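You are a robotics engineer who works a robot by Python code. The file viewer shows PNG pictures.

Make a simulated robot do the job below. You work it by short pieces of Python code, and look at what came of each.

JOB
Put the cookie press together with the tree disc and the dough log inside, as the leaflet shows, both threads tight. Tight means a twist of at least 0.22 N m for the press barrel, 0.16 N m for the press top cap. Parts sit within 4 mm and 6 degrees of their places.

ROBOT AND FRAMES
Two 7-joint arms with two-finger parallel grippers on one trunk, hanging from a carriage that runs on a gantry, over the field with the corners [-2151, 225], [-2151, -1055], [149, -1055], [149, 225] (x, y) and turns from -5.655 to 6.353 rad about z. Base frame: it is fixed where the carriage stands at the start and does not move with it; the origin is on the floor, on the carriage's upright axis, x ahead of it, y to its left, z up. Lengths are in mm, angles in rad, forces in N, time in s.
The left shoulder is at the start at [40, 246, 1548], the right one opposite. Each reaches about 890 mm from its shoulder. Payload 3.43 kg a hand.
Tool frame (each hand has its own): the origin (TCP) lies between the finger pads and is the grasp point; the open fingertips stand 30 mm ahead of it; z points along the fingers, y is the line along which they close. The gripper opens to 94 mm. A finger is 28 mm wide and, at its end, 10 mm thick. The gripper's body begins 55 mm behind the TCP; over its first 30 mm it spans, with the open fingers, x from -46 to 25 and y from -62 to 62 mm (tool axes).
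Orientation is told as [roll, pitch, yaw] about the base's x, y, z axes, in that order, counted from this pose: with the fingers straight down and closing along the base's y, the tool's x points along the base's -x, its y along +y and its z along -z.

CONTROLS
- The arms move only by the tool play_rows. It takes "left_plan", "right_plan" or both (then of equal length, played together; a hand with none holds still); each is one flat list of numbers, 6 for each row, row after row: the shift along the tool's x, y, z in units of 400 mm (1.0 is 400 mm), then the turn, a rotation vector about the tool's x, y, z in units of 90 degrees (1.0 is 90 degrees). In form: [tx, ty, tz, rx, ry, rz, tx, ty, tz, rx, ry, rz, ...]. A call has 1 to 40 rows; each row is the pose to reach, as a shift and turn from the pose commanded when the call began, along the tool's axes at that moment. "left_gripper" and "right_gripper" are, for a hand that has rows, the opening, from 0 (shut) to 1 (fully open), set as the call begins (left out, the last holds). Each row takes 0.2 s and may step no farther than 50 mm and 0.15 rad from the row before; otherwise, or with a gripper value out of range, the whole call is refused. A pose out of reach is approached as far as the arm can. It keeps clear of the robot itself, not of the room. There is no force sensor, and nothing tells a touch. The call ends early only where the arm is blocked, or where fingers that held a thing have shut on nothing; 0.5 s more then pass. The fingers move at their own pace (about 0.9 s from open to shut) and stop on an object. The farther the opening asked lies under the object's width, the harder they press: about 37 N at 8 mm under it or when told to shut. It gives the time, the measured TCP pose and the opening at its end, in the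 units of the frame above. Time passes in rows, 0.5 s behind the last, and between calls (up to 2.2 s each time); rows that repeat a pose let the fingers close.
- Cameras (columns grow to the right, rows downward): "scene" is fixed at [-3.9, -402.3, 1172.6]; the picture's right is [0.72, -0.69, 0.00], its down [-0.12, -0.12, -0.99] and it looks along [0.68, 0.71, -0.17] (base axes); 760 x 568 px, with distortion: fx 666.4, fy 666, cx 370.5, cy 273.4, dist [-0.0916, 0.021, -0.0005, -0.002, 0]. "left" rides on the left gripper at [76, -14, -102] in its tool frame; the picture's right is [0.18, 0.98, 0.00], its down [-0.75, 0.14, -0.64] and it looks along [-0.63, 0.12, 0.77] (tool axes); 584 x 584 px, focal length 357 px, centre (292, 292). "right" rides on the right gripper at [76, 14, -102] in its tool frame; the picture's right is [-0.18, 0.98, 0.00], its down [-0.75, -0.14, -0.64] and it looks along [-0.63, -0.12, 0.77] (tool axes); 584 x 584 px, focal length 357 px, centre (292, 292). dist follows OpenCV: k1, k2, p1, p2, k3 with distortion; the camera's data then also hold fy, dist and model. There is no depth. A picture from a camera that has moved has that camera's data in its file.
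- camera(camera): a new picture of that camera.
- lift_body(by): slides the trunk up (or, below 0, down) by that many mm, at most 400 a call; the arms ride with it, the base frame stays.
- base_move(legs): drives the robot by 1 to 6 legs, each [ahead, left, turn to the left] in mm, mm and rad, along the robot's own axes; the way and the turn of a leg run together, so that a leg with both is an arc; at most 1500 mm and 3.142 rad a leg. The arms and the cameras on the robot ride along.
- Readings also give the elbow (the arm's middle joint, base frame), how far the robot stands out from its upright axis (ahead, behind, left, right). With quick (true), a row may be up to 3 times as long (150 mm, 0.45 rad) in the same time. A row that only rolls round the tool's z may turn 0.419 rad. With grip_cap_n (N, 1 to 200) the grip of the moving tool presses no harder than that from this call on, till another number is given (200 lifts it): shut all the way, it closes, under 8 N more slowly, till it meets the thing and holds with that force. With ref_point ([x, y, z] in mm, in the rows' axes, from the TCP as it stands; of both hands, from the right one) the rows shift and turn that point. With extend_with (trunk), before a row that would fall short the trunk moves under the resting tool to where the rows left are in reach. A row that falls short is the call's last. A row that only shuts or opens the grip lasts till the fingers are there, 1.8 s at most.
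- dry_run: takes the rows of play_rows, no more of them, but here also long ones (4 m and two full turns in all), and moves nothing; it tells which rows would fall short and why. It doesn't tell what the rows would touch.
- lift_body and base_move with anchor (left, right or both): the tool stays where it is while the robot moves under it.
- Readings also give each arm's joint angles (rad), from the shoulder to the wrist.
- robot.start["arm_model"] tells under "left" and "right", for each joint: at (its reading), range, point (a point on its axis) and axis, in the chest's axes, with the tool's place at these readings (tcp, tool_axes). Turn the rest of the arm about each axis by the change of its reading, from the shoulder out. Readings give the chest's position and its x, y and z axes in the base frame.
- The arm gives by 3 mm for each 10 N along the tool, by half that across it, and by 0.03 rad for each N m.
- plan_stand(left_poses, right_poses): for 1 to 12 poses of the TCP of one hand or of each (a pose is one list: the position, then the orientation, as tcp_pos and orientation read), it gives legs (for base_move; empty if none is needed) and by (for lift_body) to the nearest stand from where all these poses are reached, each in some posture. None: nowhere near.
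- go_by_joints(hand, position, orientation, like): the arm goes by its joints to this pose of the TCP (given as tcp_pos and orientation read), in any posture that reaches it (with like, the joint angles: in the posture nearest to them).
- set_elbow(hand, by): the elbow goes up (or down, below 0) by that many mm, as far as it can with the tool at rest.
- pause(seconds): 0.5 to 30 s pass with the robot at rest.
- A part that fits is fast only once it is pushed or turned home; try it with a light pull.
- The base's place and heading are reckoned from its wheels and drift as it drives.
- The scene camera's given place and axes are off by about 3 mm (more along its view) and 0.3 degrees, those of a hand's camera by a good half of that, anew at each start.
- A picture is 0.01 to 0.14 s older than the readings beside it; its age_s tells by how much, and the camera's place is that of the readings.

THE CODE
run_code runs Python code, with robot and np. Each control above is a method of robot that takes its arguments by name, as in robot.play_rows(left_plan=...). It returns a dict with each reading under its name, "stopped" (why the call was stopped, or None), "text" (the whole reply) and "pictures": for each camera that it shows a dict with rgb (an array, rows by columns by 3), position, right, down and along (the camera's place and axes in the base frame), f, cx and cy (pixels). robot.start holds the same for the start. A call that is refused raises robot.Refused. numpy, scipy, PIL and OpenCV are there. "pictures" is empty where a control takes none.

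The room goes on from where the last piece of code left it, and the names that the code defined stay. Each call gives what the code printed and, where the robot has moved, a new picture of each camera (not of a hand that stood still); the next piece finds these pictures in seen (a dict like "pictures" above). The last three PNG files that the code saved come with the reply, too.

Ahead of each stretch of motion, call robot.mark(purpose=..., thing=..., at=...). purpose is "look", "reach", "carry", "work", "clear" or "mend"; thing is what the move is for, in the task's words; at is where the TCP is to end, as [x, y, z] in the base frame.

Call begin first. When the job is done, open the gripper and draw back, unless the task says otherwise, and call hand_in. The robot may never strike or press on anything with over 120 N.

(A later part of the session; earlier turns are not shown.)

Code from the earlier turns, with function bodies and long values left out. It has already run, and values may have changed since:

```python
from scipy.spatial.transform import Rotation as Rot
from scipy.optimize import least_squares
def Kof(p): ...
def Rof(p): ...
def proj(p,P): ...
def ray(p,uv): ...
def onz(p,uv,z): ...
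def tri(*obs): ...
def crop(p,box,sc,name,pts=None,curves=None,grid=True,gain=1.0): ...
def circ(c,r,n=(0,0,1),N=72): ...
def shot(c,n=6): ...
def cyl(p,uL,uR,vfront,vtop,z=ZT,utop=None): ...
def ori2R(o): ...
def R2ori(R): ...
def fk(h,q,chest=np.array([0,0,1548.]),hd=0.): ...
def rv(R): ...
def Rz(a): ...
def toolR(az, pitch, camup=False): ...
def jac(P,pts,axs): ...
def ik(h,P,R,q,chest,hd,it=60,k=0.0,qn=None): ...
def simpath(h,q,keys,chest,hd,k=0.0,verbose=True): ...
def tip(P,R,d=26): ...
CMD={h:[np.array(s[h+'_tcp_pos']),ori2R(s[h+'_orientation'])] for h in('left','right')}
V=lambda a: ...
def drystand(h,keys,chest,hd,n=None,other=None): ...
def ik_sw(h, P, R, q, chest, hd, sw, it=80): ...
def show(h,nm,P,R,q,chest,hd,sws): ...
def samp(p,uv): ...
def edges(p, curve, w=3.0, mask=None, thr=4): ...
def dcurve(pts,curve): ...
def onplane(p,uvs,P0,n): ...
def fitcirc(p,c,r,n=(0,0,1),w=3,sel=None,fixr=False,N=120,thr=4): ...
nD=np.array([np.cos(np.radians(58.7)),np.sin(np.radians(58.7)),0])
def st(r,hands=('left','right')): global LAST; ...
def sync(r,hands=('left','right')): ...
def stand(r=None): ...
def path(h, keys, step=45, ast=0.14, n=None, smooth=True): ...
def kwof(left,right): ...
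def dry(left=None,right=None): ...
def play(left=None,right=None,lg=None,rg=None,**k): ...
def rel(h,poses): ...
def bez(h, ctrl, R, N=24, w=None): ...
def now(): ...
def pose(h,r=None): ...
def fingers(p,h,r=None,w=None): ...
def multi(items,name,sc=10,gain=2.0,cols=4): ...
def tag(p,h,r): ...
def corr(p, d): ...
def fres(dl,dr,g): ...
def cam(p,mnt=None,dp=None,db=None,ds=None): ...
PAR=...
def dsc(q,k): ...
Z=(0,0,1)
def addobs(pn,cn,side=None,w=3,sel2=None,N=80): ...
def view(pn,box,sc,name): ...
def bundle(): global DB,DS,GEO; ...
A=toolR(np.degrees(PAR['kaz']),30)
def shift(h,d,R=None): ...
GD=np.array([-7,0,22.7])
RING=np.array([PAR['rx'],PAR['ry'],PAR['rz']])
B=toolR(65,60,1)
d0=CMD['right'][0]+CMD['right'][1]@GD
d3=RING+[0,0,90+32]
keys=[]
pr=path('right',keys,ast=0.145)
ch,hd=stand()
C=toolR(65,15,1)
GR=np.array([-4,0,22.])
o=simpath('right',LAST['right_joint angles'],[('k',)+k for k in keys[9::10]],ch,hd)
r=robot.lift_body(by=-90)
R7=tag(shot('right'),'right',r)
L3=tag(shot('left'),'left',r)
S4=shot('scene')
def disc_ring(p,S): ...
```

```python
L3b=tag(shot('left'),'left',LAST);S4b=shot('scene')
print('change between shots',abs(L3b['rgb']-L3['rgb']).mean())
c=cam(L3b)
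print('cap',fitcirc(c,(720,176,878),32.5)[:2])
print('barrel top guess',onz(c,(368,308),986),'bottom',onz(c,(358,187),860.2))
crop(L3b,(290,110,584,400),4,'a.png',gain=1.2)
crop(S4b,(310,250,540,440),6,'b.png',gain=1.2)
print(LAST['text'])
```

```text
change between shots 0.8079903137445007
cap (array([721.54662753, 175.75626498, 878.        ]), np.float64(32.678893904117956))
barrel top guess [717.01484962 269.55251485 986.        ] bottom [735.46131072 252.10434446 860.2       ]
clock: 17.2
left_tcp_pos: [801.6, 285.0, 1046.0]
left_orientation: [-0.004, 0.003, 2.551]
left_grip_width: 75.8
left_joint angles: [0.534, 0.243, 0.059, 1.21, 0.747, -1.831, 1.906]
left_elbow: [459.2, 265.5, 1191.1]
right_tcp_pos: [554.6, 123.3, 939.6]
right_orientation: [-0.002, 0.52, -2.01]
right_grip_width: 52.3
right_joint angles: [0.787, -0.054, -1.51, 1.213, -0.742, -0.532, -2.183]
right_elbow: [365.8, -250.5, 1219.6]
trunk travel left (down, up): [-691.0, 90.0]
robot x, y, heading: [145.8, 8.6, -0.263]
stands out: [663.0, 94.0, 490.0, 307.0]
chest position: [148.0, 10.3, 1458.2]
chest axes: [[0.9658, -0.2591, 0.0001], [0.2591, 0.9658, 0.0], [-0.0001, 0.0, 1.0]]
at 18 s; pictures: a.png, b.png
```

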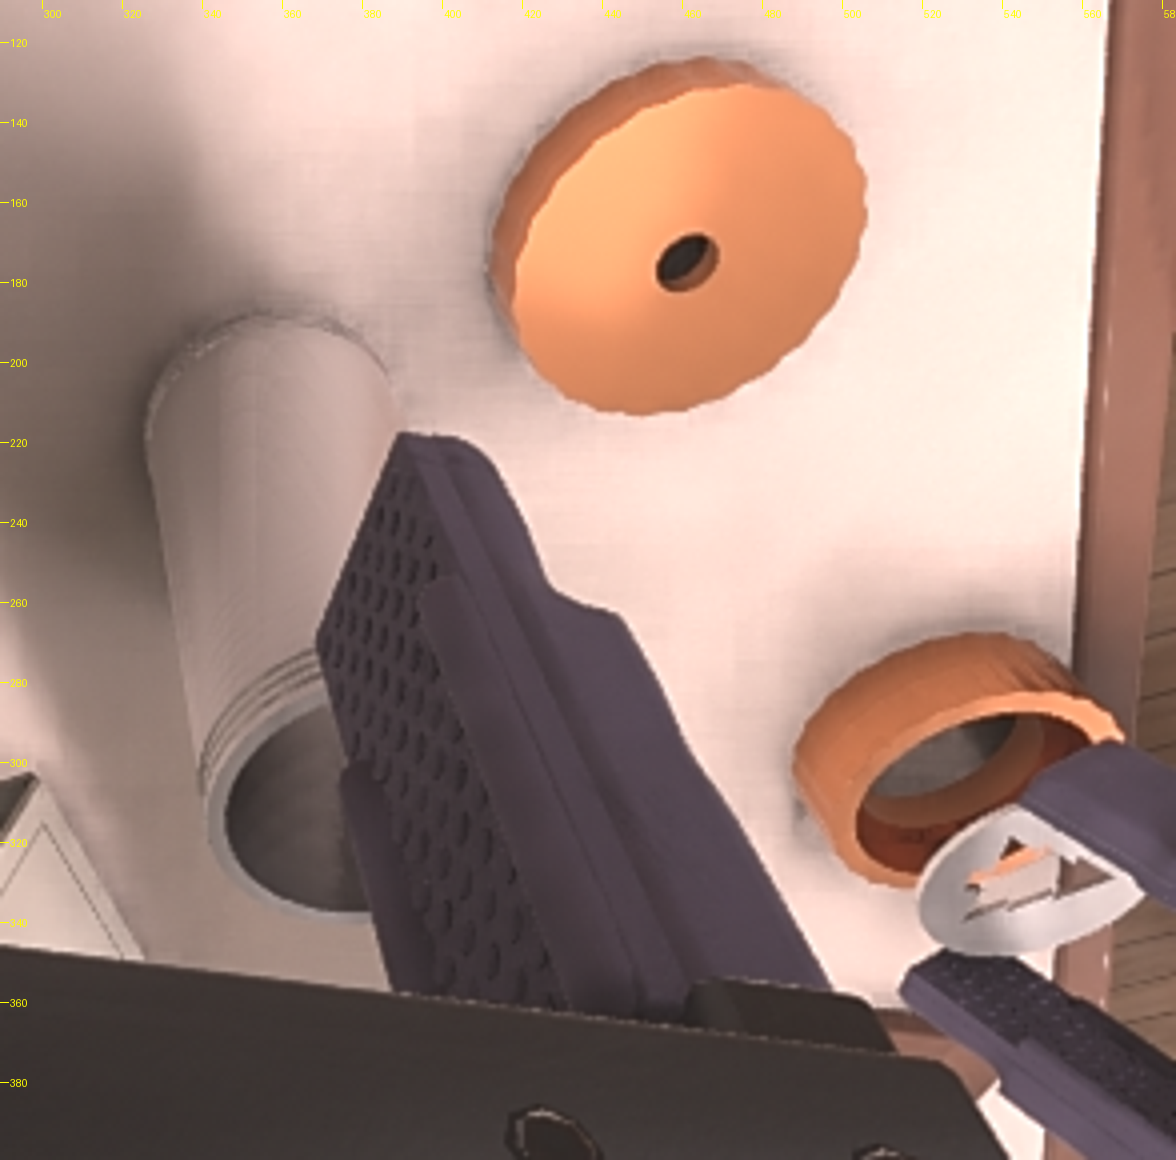

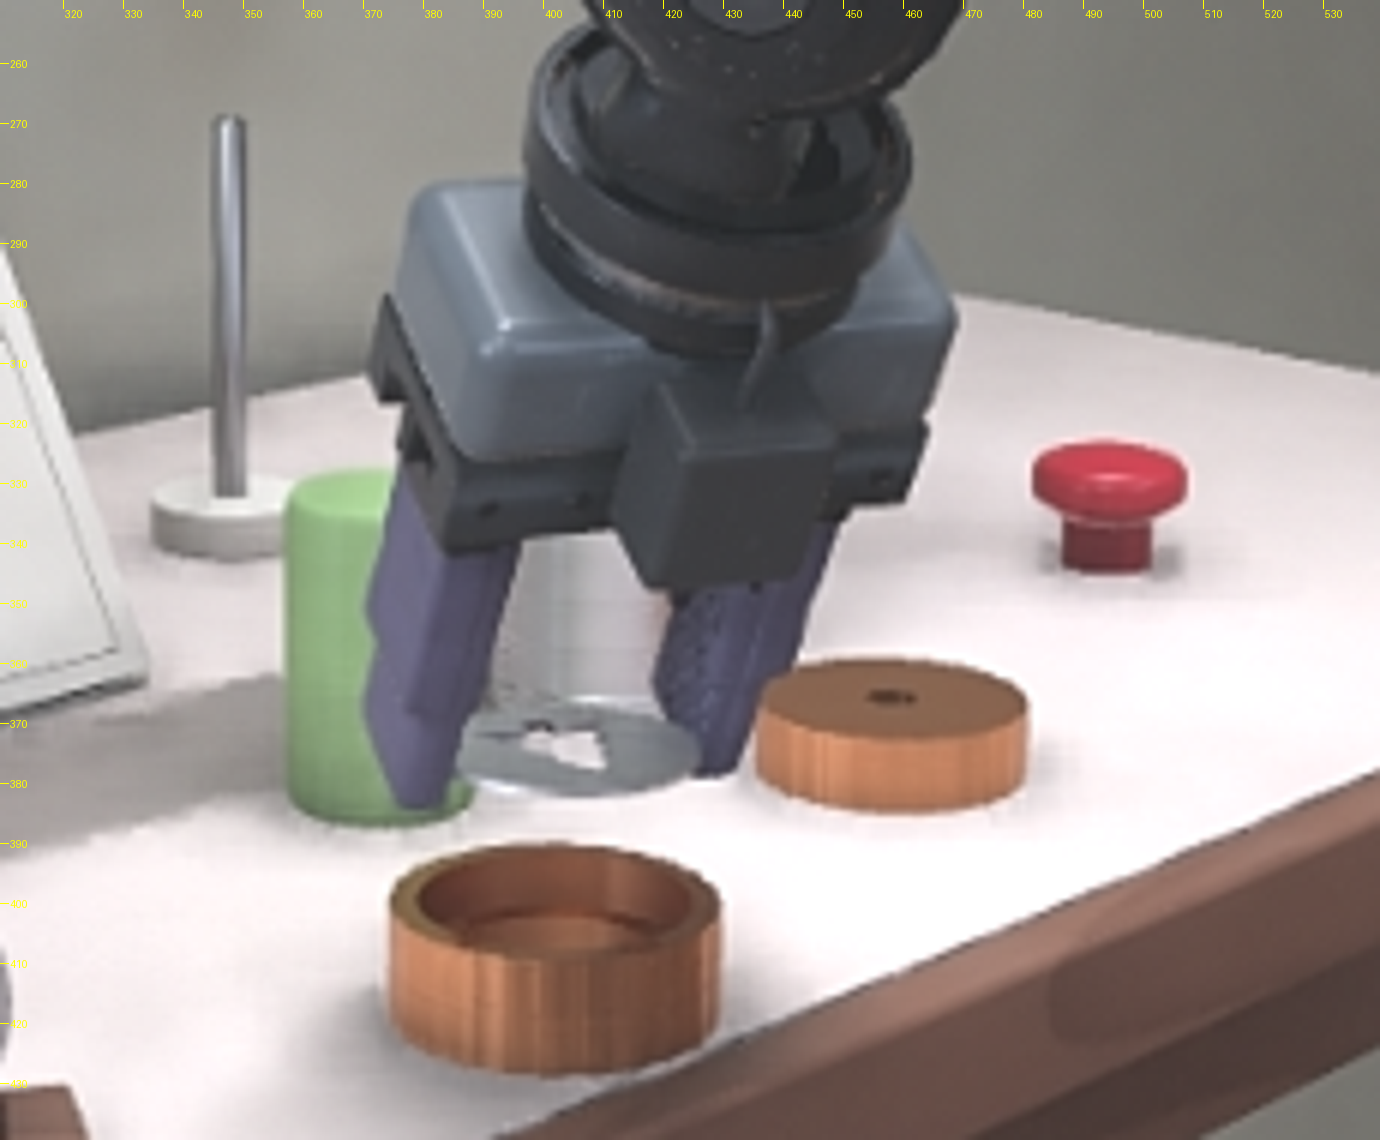

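```python
def fitpts(c,uvs,z,r=None):
    X=onplane(c,uvs,[0,0,z],Z)[:,:2]
    o=least_squares(lambda x:np.linalg.norm(X-x[:2],axis=1)-(r or x[2]),np.r_[X.mean(0),20]);return np.r_[o.x[:2],z],r or o.x[2],np.round(o.fun,1)
c=cam(R7)
b=fitpts(c,[(230.5,240),(235.5,222),(244.5,207),(257,195.7),(274,188.3),(293.5,185.3),(311.5,186.7),(328,193),(342,203),(356,222),(361.5,269),(354.5,286),(239,291)],883.9,33.9);print(b)
GD=np.array([-7.5,0,23.6])
a,ra,e1,m1=fitcirc(c,R7['P']+R7['R']@GD+[0,0,1.25],26.9,w=3,sel=lambda cv,d:abs(d@R7['R'][:,1])<24);print(a,ra*2,R7['R'].T@(a-[0,0,1.25]-R7['P']))
print('diff',b[0]-a)
print('corner z',[(R7['P']+R7['R']@np.array([-13.8,y,30]))[2] for y in(-27,27)])
```

```text
(array([553.67226084, 128.41981973, 883.9       ]), 33.9, array([-0.4,  0.1,  0.5,  0.5, -0. , -0.3,  0. ,  0.1,  0.2,  0.2,  0.4,  0.3,  1. ]))
[556.85753331 127.9482108  916.64290729] 53.807581130775425 [-7.54400407  0.11391458 23.57457707]
diff [ -3.18527247   0.47160893 -32.74290729]
corner z [np.float64(906.7553929810215), np.float64(906.6616685720993)]
at 18 s; pictures: none, as the robot has not moved
```

```python
r=play(None,path('right',[shift('right',[-2.9,0.3,-20])],step=8))
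R8=tag(shot('right'),'right',r);S5=shot('scene')
a,b=disc_ring(R8,S5)
print('corner z',[(R8['P']+R8['R']@np.array([-13.8,y,30]))[2] for y in(-27,27)])
```

```text
t 18.9 stopped None chest [147.9, 10.3, 1458.1] base [145.7, 8.6, -0.263]
  right [550.4, 125.3, 918.9] [-0.006, 0.518, -2.009] w 52.3 err [ 3.   2.4 -0.2] [-0.003  0.007  0.001] q [0.768, -0.072, -1.543, 1.155, -0.688, -0.504, -2.222] elb [361.3, -243.1, 1217.2]
  !! ["right joints allow a turn about the tool's z of: [1.745, -1.745]"]
disc [552.54346596 129.95032186 895.93284836] 53.753139504103274 0.03940145195344513 ring [552.78033306 127.74786929 883.94000168] 67.5953335270612 0.20999386255195418 diff [  0.2368671   -2.20245256 -11.99284668]
corner z [np.float64(886.1438992225947), np.float64(885.8624060815771)]
at 19 s; pictures: scene, right, a.png, b.png
```

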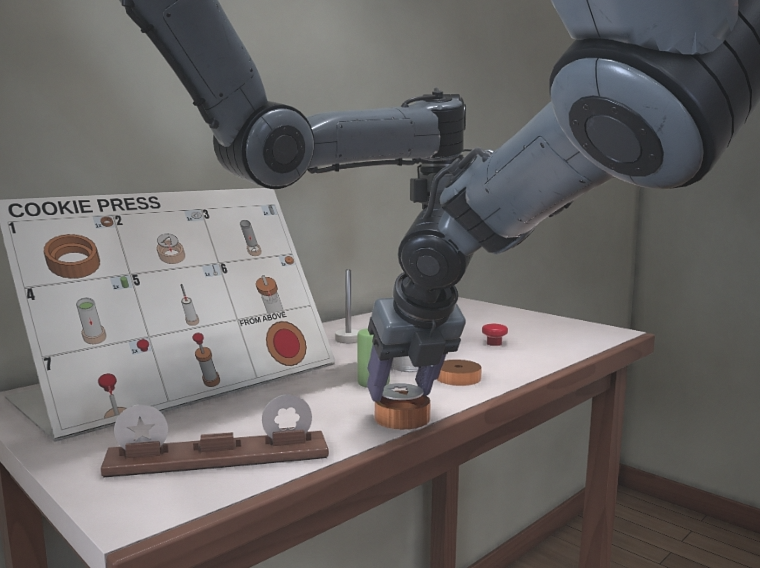

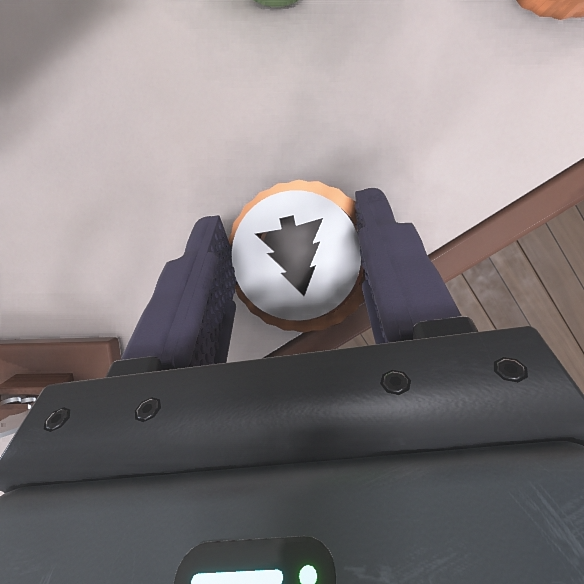

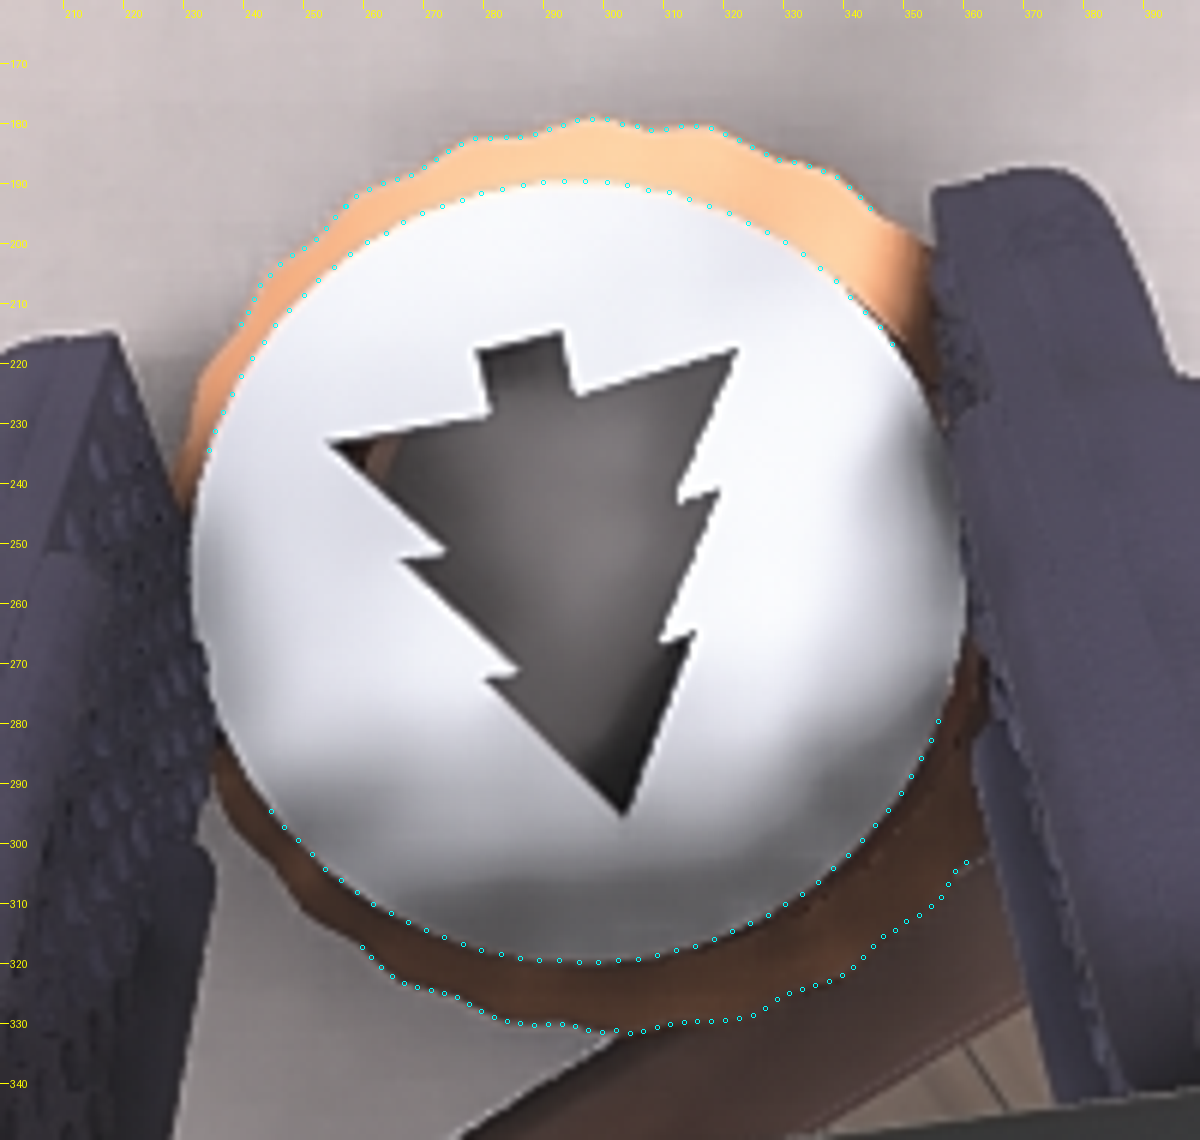

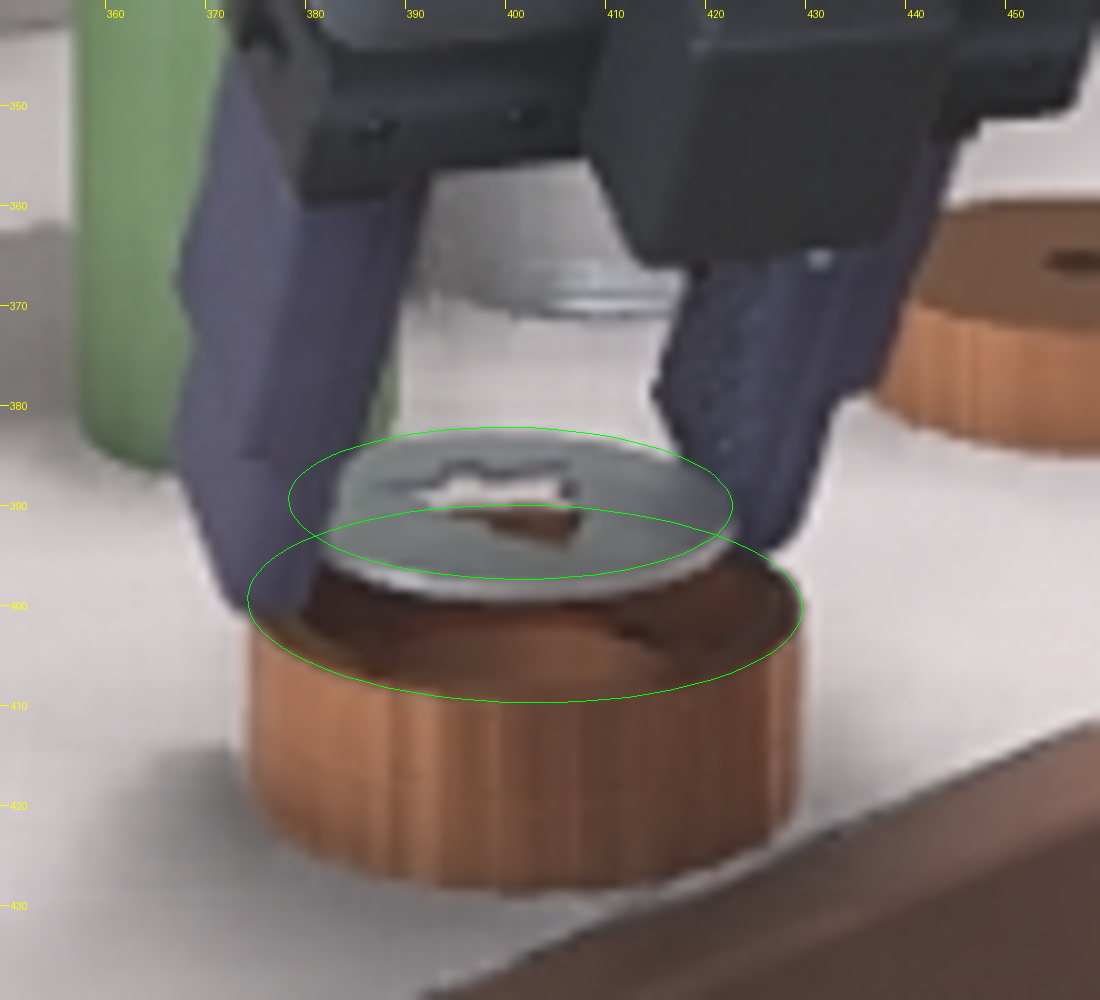

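```python
r=play(None,[shift('right',[0.2,-2.0,-0.3])])
R9=tag(shot('right'),'right',r);S5=shot('scene')
a,b=disc_ring(R9,S5)
```

```text
t 19.5 stopped None chest [147.9, 10.3, 1458.1] base [145.7, 8.6, -0.263]
  right [550.8, 122.9, 918.8] [-0.006, 0.518, -2.009] w 52.3 err [3.2 2.  0. ] [-0.003  0.007  0.001] q [0.768, -0.066, -1.543, 1.159, -0.689, -0.503, -2.222] elb [360.1, -246.3, 1217.8]
  !! ["right joints allow a turn about the tool's z of: [1.745, -1.745]"]
disc [552.94166793 127.55474884 895.83284836] 53.74587391440111 0.03740416053161155 ring [552.45197477 127.69981193 883.94000168] 67.67092667058067 0.21976821712253525 diff [ -0.48969317   0.14506309 -11.89284668]
at 20 s; pictures: scene, a.png, b.png
```

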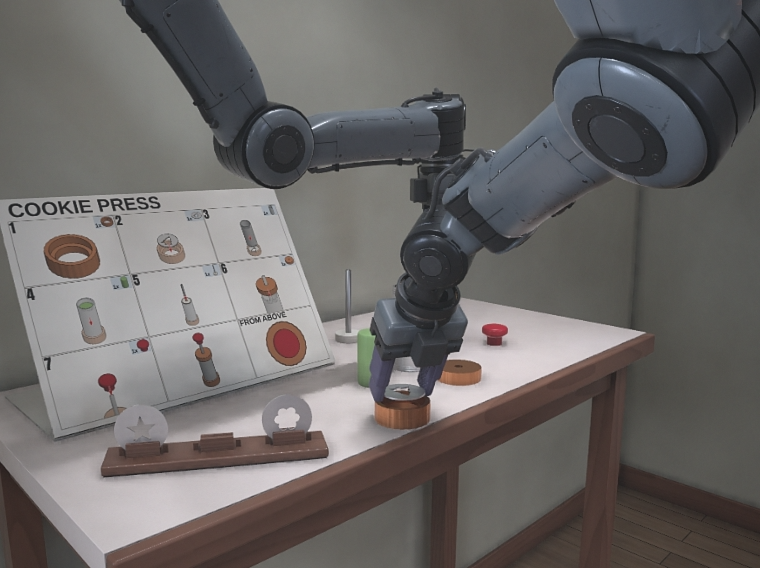

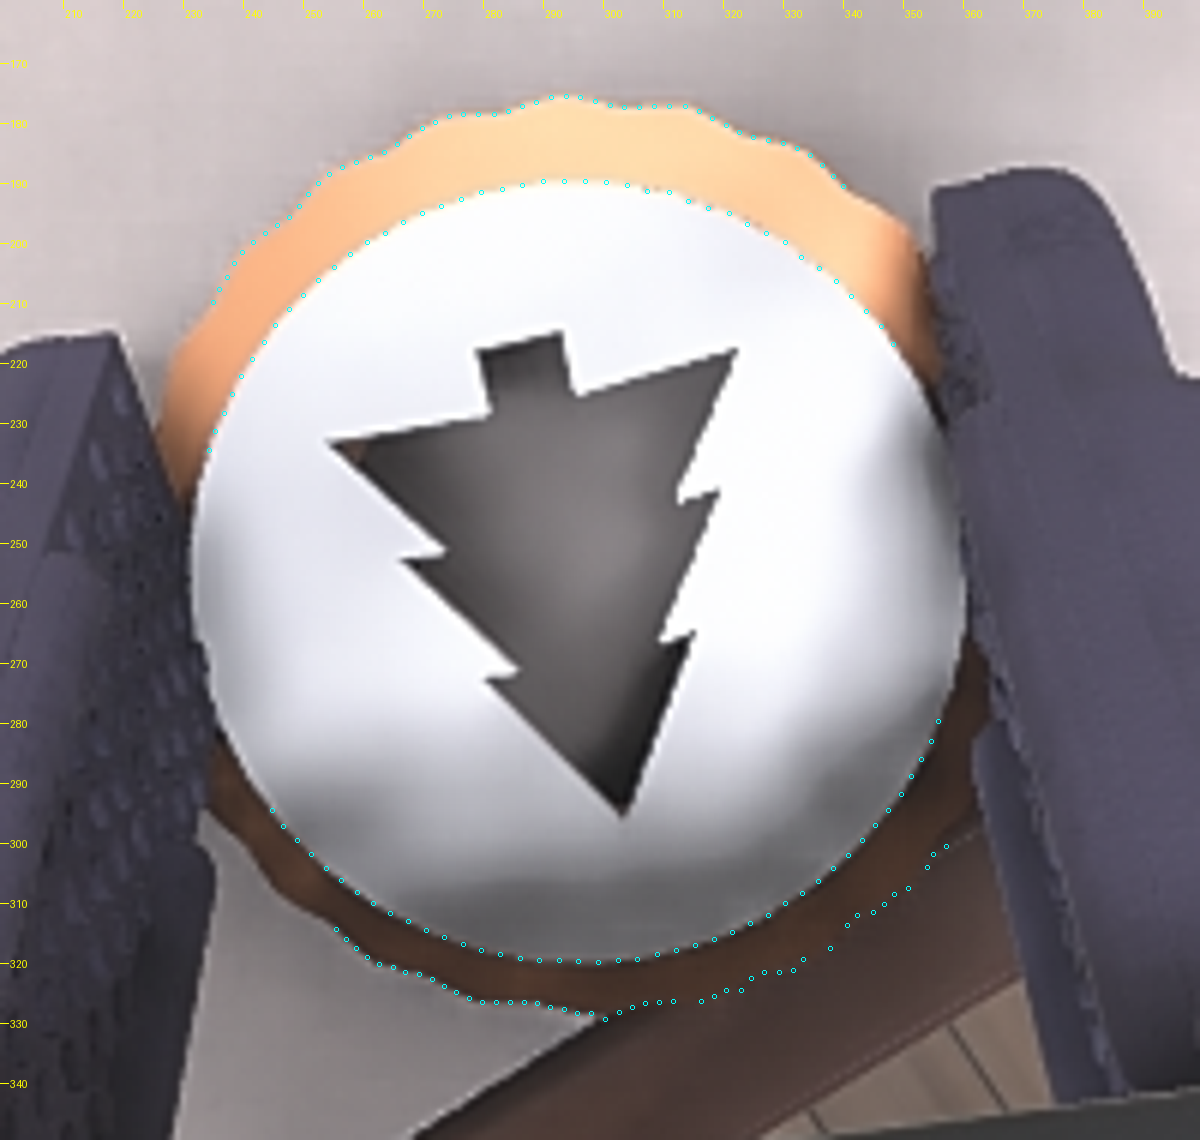

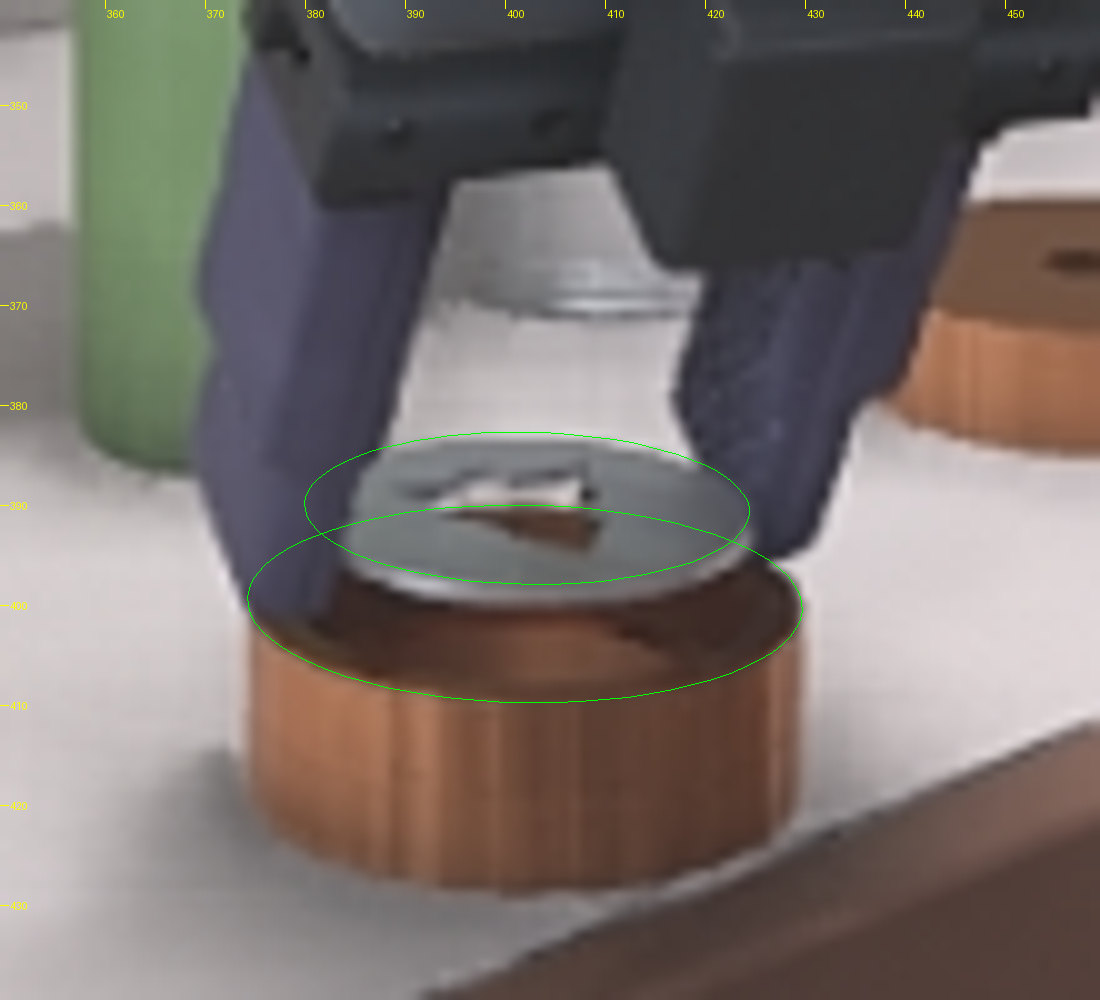

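```python
r=play(None,[shift('right',[-0.25,0.1,0])],rg=82)
R10=tag(shot('right'),'right',r);S6=shot('scene');L4=tag(shot('left'),'left',r)
crop(R10,(200,160,400,350),6,'a.png');crop(S6,(350,340,460,440),10,'b.png')
```

```text
t 20.5 stopped None chest [147.9, 10.3, 1458.1] base [145.7, 8.6, -0.263]
  right [550.8, 122.9, 918.9] [-0.006, 0.518, -2.009] w 81.5 err [3.4 1.9 0.1] [-0.003  0.007  0.001] q [0.768, -0.066, -1.543, 1.159, -0.689, -0.503, -2.222] elb [360.1, -246.3, 1217.8]
  !! ["right joints allow a turn about the tool's z of: [1.745, -1.745]"]
at 21 s; pictures: scene, right, a.png, b.png
```

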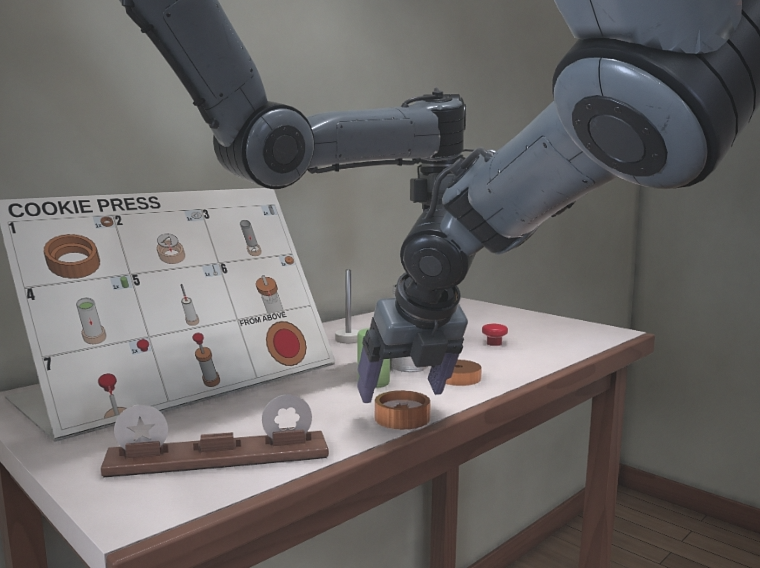

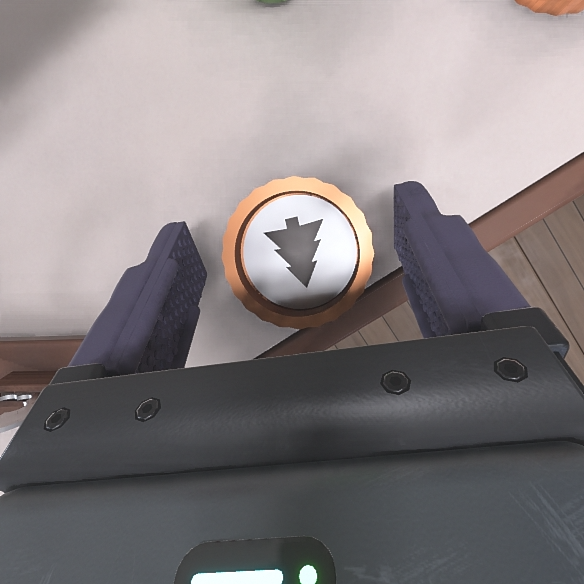

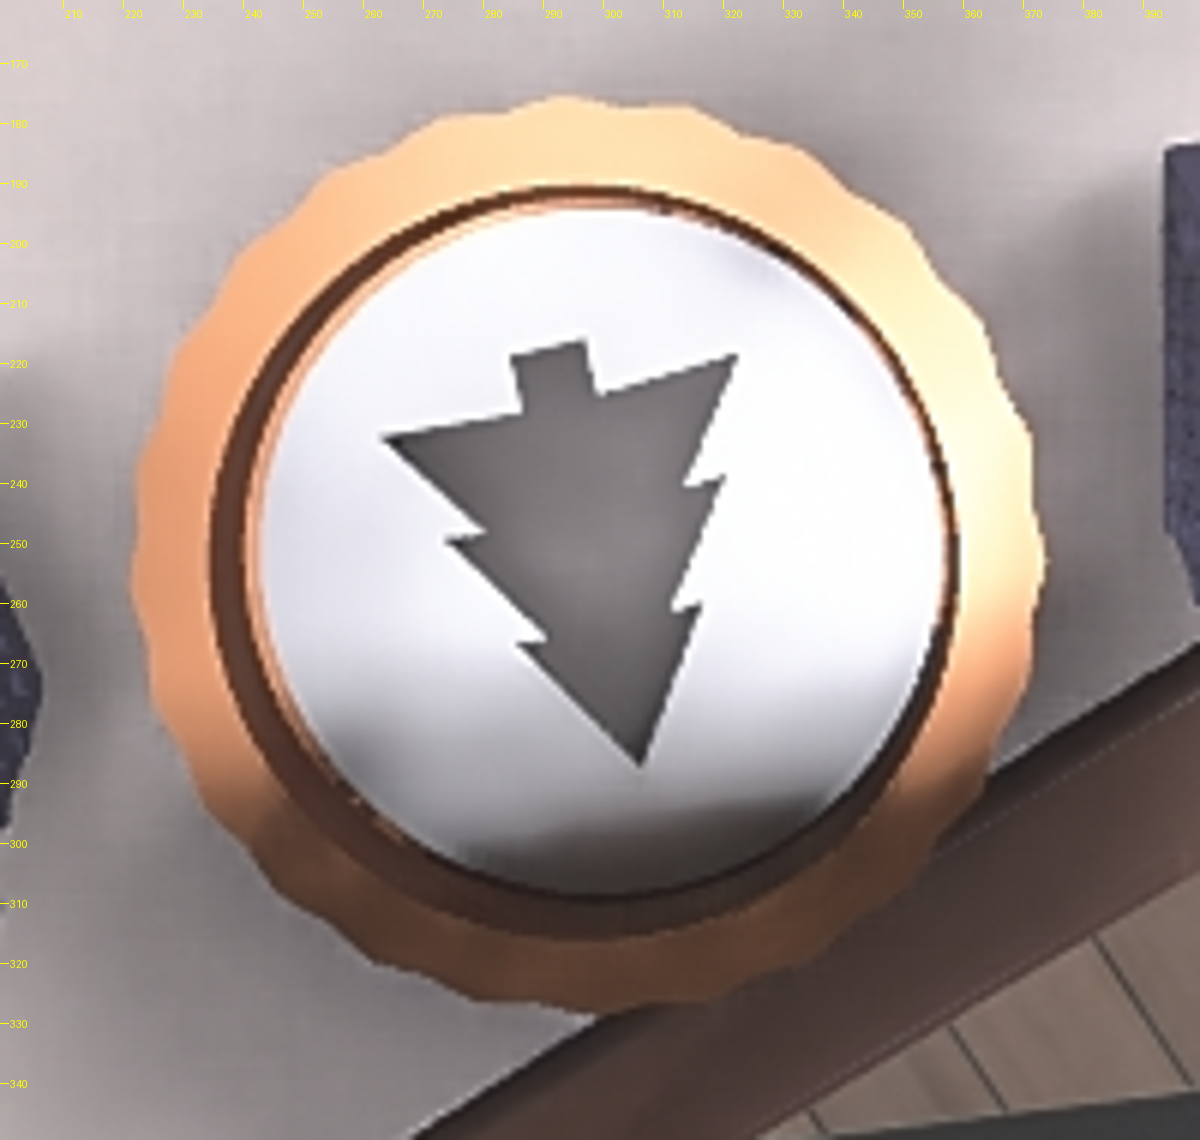

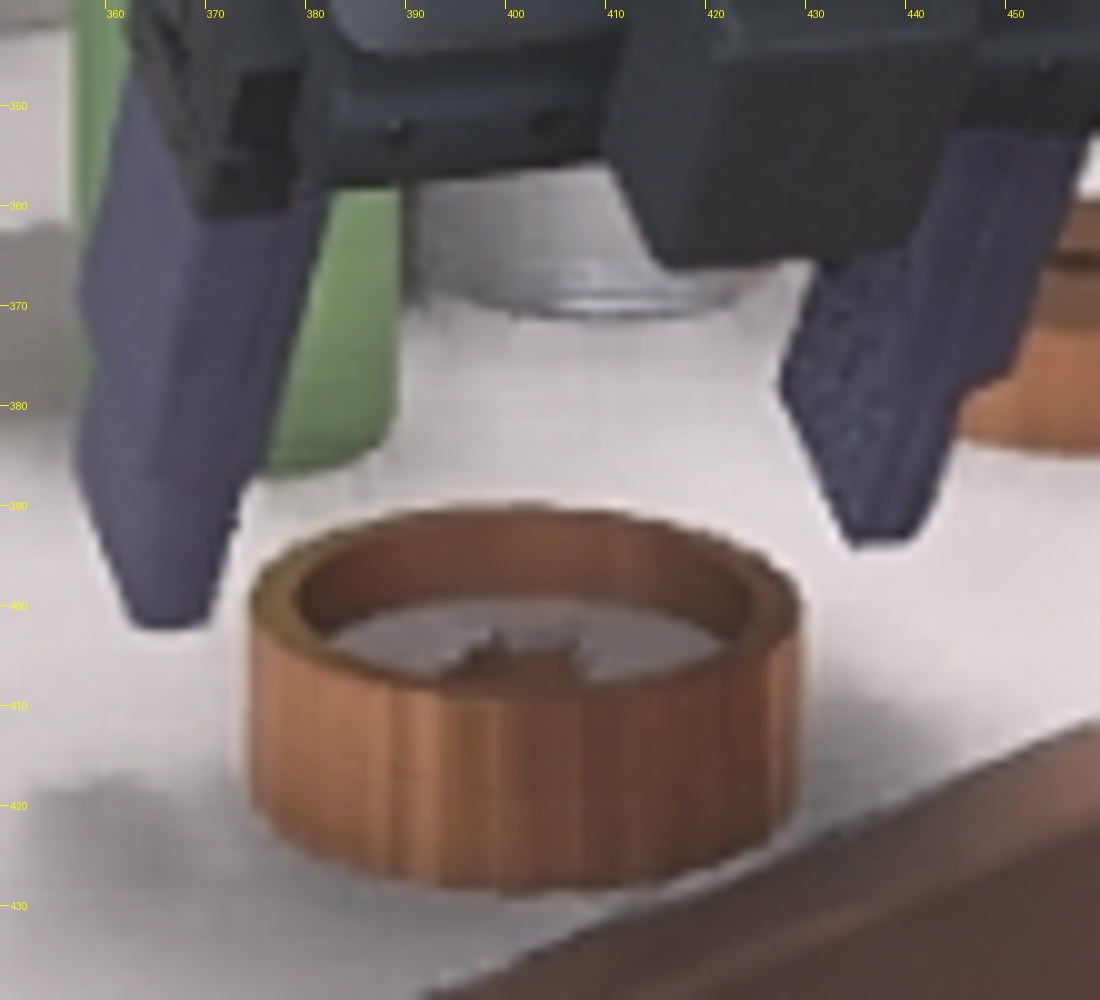

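```python
c=cam(R10)
a,ra,_,m=fitcirc(c,RING,27.8,w=2);print('ring',a,ra*2,m)
a,ra,_,m=fitcirc(c,onz(c,(299.8,251.2),875),26.9,w=1.5);print('disc',a,ra*2,m,'z top',c['position'][2]-(c['position'][2]-875)*26.9/ra)
c=cam(L4)
print(fitpts(c,[(371,286),(358,293),(349,303),(346,314),(350,326),(362,334.5),(378,337)],986,24))
print(fitpts(c,[(326,216),(330,203),(341,192.5),(355,187.5),(372,189.5),(383,198)],860.2,27))
print(cyl(cam(S6),391,426.5,371.3,290,z=860.2))
BAR=np.array([713.5,268.5,986.])
ch,hd=stand()
for y0 in(146,170,190):
    ks=[(BAR+[0,0,50],V(y0)),(BAR,V(y0)),(BAR+[0,0,50],V(y0)),(RING+[0,0,150],V(y0)),(RING+[0,0,120],V(y0))]
    pl=path('left',ks,n=12)+[(RING+[0,0,120],V(y0-20*i)) for i in range(1,23)]
    dry(pl,path('right',[(RING+[0,0,-3.3]-C@np.array([0,0,17.]),C)],n=5))
```

```text
ring [552.26866691 127.68546316 883.94000168] 56.114056843115954 0.04028859326560763
disc [553.43320552 128.22426127 875.        ] 54.74553595591657 0.15537659799116632 z top 877.9049817557545
(array([710.18802608, 260.36251004, 986.        ]), 24, array([-0.6, -0.2,  0.2,  0.2,  0.2, -0.1, -0.7]))
(array([709.86074128, 261.19559701, 860.2       ]), 27, array([-0. ,  0.2, -0. , -0.2, -0.1,  0.2]))
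(array([710.2, 263.8, 860.2]), np.float64(54.1), np.float64(117.75))
Traceback (most recent call last):
  File "code29", line 14, in <module>
    dry(pl,path('right',[(RING+[0,0,-3.3]-C@np.array([0,0,17.]),C)],n=5))
    ~~~^^^^^^^^^^^^^^^^^^^^^^^^^^^^^^^^^^^^^^^^^^^^^^^^^^^^^^^^^^^^^^^^^^
  File "code12", line 31, in dry
    t=robot.dry_run(**kwof(left,right))['text'];print('dry',len(left or []),len(right or []),t);return t.startswith('every')
      ~~~~~~~~~~~~~^^^^^^^^^^^^^^^^^^^^
Refused: 4.448107628589409 is not a number from -4.44444 to 4.44444
at 21 s; pictures: none, as the robot has not moved
```

```python
BAR=np.array([709.3,261.5,986.])
HOLD=RING+[0,0,-3.0]-C@np.array([0,0,17.])
for y0 in(146,165,185):
    ks=[(BAR+[0,0,50],V(y0)),(BAR,V(y0)),(BAR+[0,0,50],V(y0)),(RING+[0,0,150],V(y0)),(RING+[0,0,120],V(y0))]
    pl=path('left',ks,n=16)+[(RING+[0,0,120],V(y0-20*i)) for i in range(1,20)]
    dry(pl,path('right',[(HOLD,C)],n=5))
    simpath('left',LAST['left_joint angles'],[('k',)+k for k in ks[3:]]+[('t',RING+[0,0,120],V(y0-90*i)) for i in range(1,5)],ch,hd)
```

```text
dry 35 5 left hand would fall short: row 24, 25, 26, 27, 28, 29, 30, 31, 32, 33 (row 24: the arm would meet the robot's body; short by 0.0 mm and 0.122 rad; the last pose is in reach with the trunk moved by -100.0 mm; with extend_with the robot looks for a place from which the rows are in reach)
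k          [-0.03  0.37 -0.49  2.09  0.81 -2.01  2.57] err 0.4 0.0 mx 4 marg 0.0 elb [ 297.  339. 1137.] px [109. 193. 403. 113.]
k          [-0.06  0.32 -0.47  2.02  0.84 -1.92  2.51] err 0.0 0.0 mx 0 marg 0.08 elb [ 282.  327. 1131.] px [101. 198. 403. 140.]
t          [-0.15  0.16 -0.26  2.05  0.4  -1.88  1.14] err 0.0 0.0 mx 0 marg 0.13 elb [ 242.  289. 1122.] px [ 77. 211. 403. 140.]
t          [-0.19 -0.01 -0.05  2.05 -0.08 -1.86 -0.21] err 0.0 0.0 mx 0 marg 0.14 elb [ 216.  241. 1120.] px [ 69. 218. 403. 140.]
t          [-0.16 -0.19  0.15  2.04 -0.56 -1.89 -1.55] err 0.0 0.0 mx 0 marg 0.12 elb [ 211.  185. 1124.] px [ 84. 217. 403. 140.]
t          [-0.09 -0.37  0.36  2.   -0.98 -1.95 -2.93] err 0.0 0.0 mx 0 marg 0.04 elb [ 223.  130. 1137.] px [123. 205. 403. 140.]
dry 35 5 left hand would fall short: row 25, 26, 27, 28, 29, 30, 31, 32, 33, 34 (row 25: the arm would meet the robot's body; short by 1.0 mm and 0.122 rad; the last pose is in reach with the trunk moved by -150.0 mm; with extend_with the robot looks for a place from which the rows are in reach)
k          [-0.02  0.39 -0.51  2.08  0.85 -2.01  2.89] err 1.5 0.01 mx 5 marg 0.0 elb [ 301.  342. 1138.] px [112. 191. 403. 113.]
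k          [-0.05  0.34 -0.49  2.01  0.87 -1.93  2.82] err 0.0 0.0 mx 0 marg 0.08 elb [ 286.  330. 1133.] px [103. 197. 403. 140.]
t          [-0.15  0.18 -0.28  2.04  0.44 -1.88  1.45] err 0.0 0.0 mx 0 marg 0.13 elb [ 245.  293. 1122.] px [ 78. 210. 403. 140.]
t          [-0.19  0.   -0.07  2.05 -0.04 -1.86  0.11] err 0.0 0.0 mx 0 marg 0.14 elb [ 218.  245. 1119.] px [ 68. 217. 403. 140.]
t          [-0.17 -0.18  0.13  2.04 -0.51 -1.88 -1.24] err 0.0 0.0 mx 0 marg 0.12 elb [ 211.  190. 1124.] px [ 82. 217. 403. 140.]
t          [-0.09 -0.35  0.34  2.01 -0.95 -1.94 -2.62] err 0.0 0.0 mx 0 marg 0.05 elb [ 222.  135. 1135.] px [118. 206. 403. 140.]
dry 35 5 left hand would fall short: row 13, 14, 15, 26, 27, 28, 29, 30, 31, 32, 33, 34, 35 (row 13: joint 6, 7 at its end (1 is at the shoulder); short by 22.0 mm and 0.0 rad; the last pose is in reach with the trunk moved by -150.0 mm; with extend_with the robot looks for a place from which the rows are in reach)
k          [ 0.14  0.54 -0.76  2.05  1.2  -2.01  3.  ] err 16.8 0.15 mx 17 marg 0.0 elb [ 354.  371. 1163.] px [143. 168. 404. 113.]
k          [ 0.1   0.48 -0.74  1.97  1.28 -2.01  3.  ] err 2.1 0.02 mx 2 marg 0.0 elb [ 340.  358. 1153.] px [137. 177. 403. 140.]
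t          [-0.02  0.37 -0.54  2.01  0.97 -1.94  1.56] err 0.0 0.0 mx 0 marg 0.06 elb [ 298.  337. 1136.] px [110. 193. 403. 140.]
t          [-0.13  0.22 -0.33  2.04  0.56 -1.89  0.17] err 0.0 0.0 mx 0 marg 0.12 elb [ 254.  303. 1124.] px [ 84. 207. 403. 140.]
t          [-0.18  0.05 -0.12  2.05  0.09 -1.86 -1.17] err 0.0 0.0 mx 0 marg 0.14 elb [ 223.  258. 1120.] px [ 69. 216. 403. 140.]
t          [-0.18 -0.13  0.08  2.05 -0.4  -1.88 -2.52] err 0.0 0.0 mx 0 marg 0.13 elb [ 211.  204. 1122.] px [ 76. 218. 403. 140.]
at 21 s; pictures: scene
```

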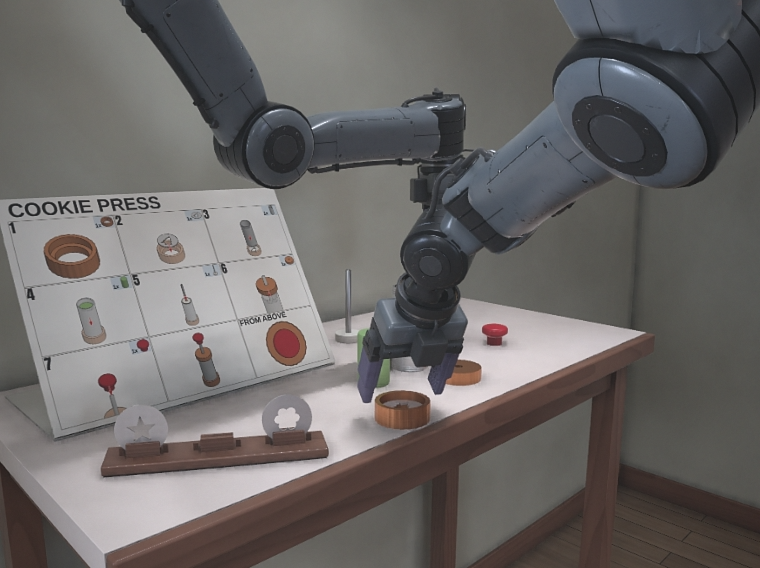

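```python
def rebase(h,d,w=(0,0,0)): CMD[h]=[CMD[h][0]+np.array(d,float),Rot.from_rotvec(w).as_matrix()@CMD[h][1]]
rebase('right',(2.4,1.4,-0.3),(0,0.005,0));rebase('left',(2,-0.8,-0.3),(-0.001,0.002,-0.003))
RING=np.array([552.4,127.6,884.2]);HOLD=RING+[0,0,-2.5]-C@np.array([0,0,17.])
pl=path('left',[(BAR+[0,0,50],V(163))],n=8);pr=path('right',[(HOLD,C)],n=8)
if dry(pl,pr):
    robot.mark(purpose='reach',thing='press ring (right hand holds it) and press barrel (left hand)',at=[float(x) for x in HOLD])
    r=play(pl,pr)
    R11=tag(shot('right'),'right',r);S7=shot('scene');L5=tag(shot('left'),'left',r)
    a,ra,e,m=fitcirc(cam(R11),RING,27.8,w=4);print('ring',a,ra*2,m,'tool',R11['R'].T@(a-R11['P']))
    crop(R11,(180,160,420,350),5,'a.png',pts=e)
    a,ra,e,m=fitcirc(cam(L5),BAR,24,w=3);print('bar',a,ra*2,m,'tool',L5['R'].T@(a-L5['P']))
    crop(L5,(180,100,420,300),5,'b.png',pts=e)
```

```text
dry 8 8 every row is in reach
t 22.7 stopped None chest [147.9, 10.3, 1458.1] base [145.7, 8.6, -0.263]
  left [710.4, 262.2, 1035.8] [-0.003, 0.006, 2.836] w 75.8 err [ 1.1  0.7 -0.2] [ 0.001 -0.007 -0.009] q [0.257, 0.332, -0.108, 1.593, 0.96, -1.997, 2.208] elb [385.6, 311.5, 1155.1]
  right [546.9, 112.9, 886.1] [-0.004, 1.308, -2.011] w 81.5 err [1.4 0.2 0. ] [-0.     0.001 -0.   ] q [0.506, 0.059, -1.587, 0.934, 0.038, 0.382, -2.59] elb [283.0, -268.0, 1159.6]
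  !! ["left joints allow a turn about the tool's z of: [2.443, -0.698]", "right joints allow a turn about the tool's z of: [2.967, -1.222]"]
ring [553.17465828 127.08165645 884.2       ] 55.77722098267832 0.032804833732217986 tool [ 2.19274172 -0.30481557 15.46608184]
bar [710.15544169 261.82847034 986.        ] 48.86906970013777 0.2936693357540001 tool [-0.42024583  0.57728665 49.79686714]
at 23 s; pictures: scene, right, left, a.png, b.png
```

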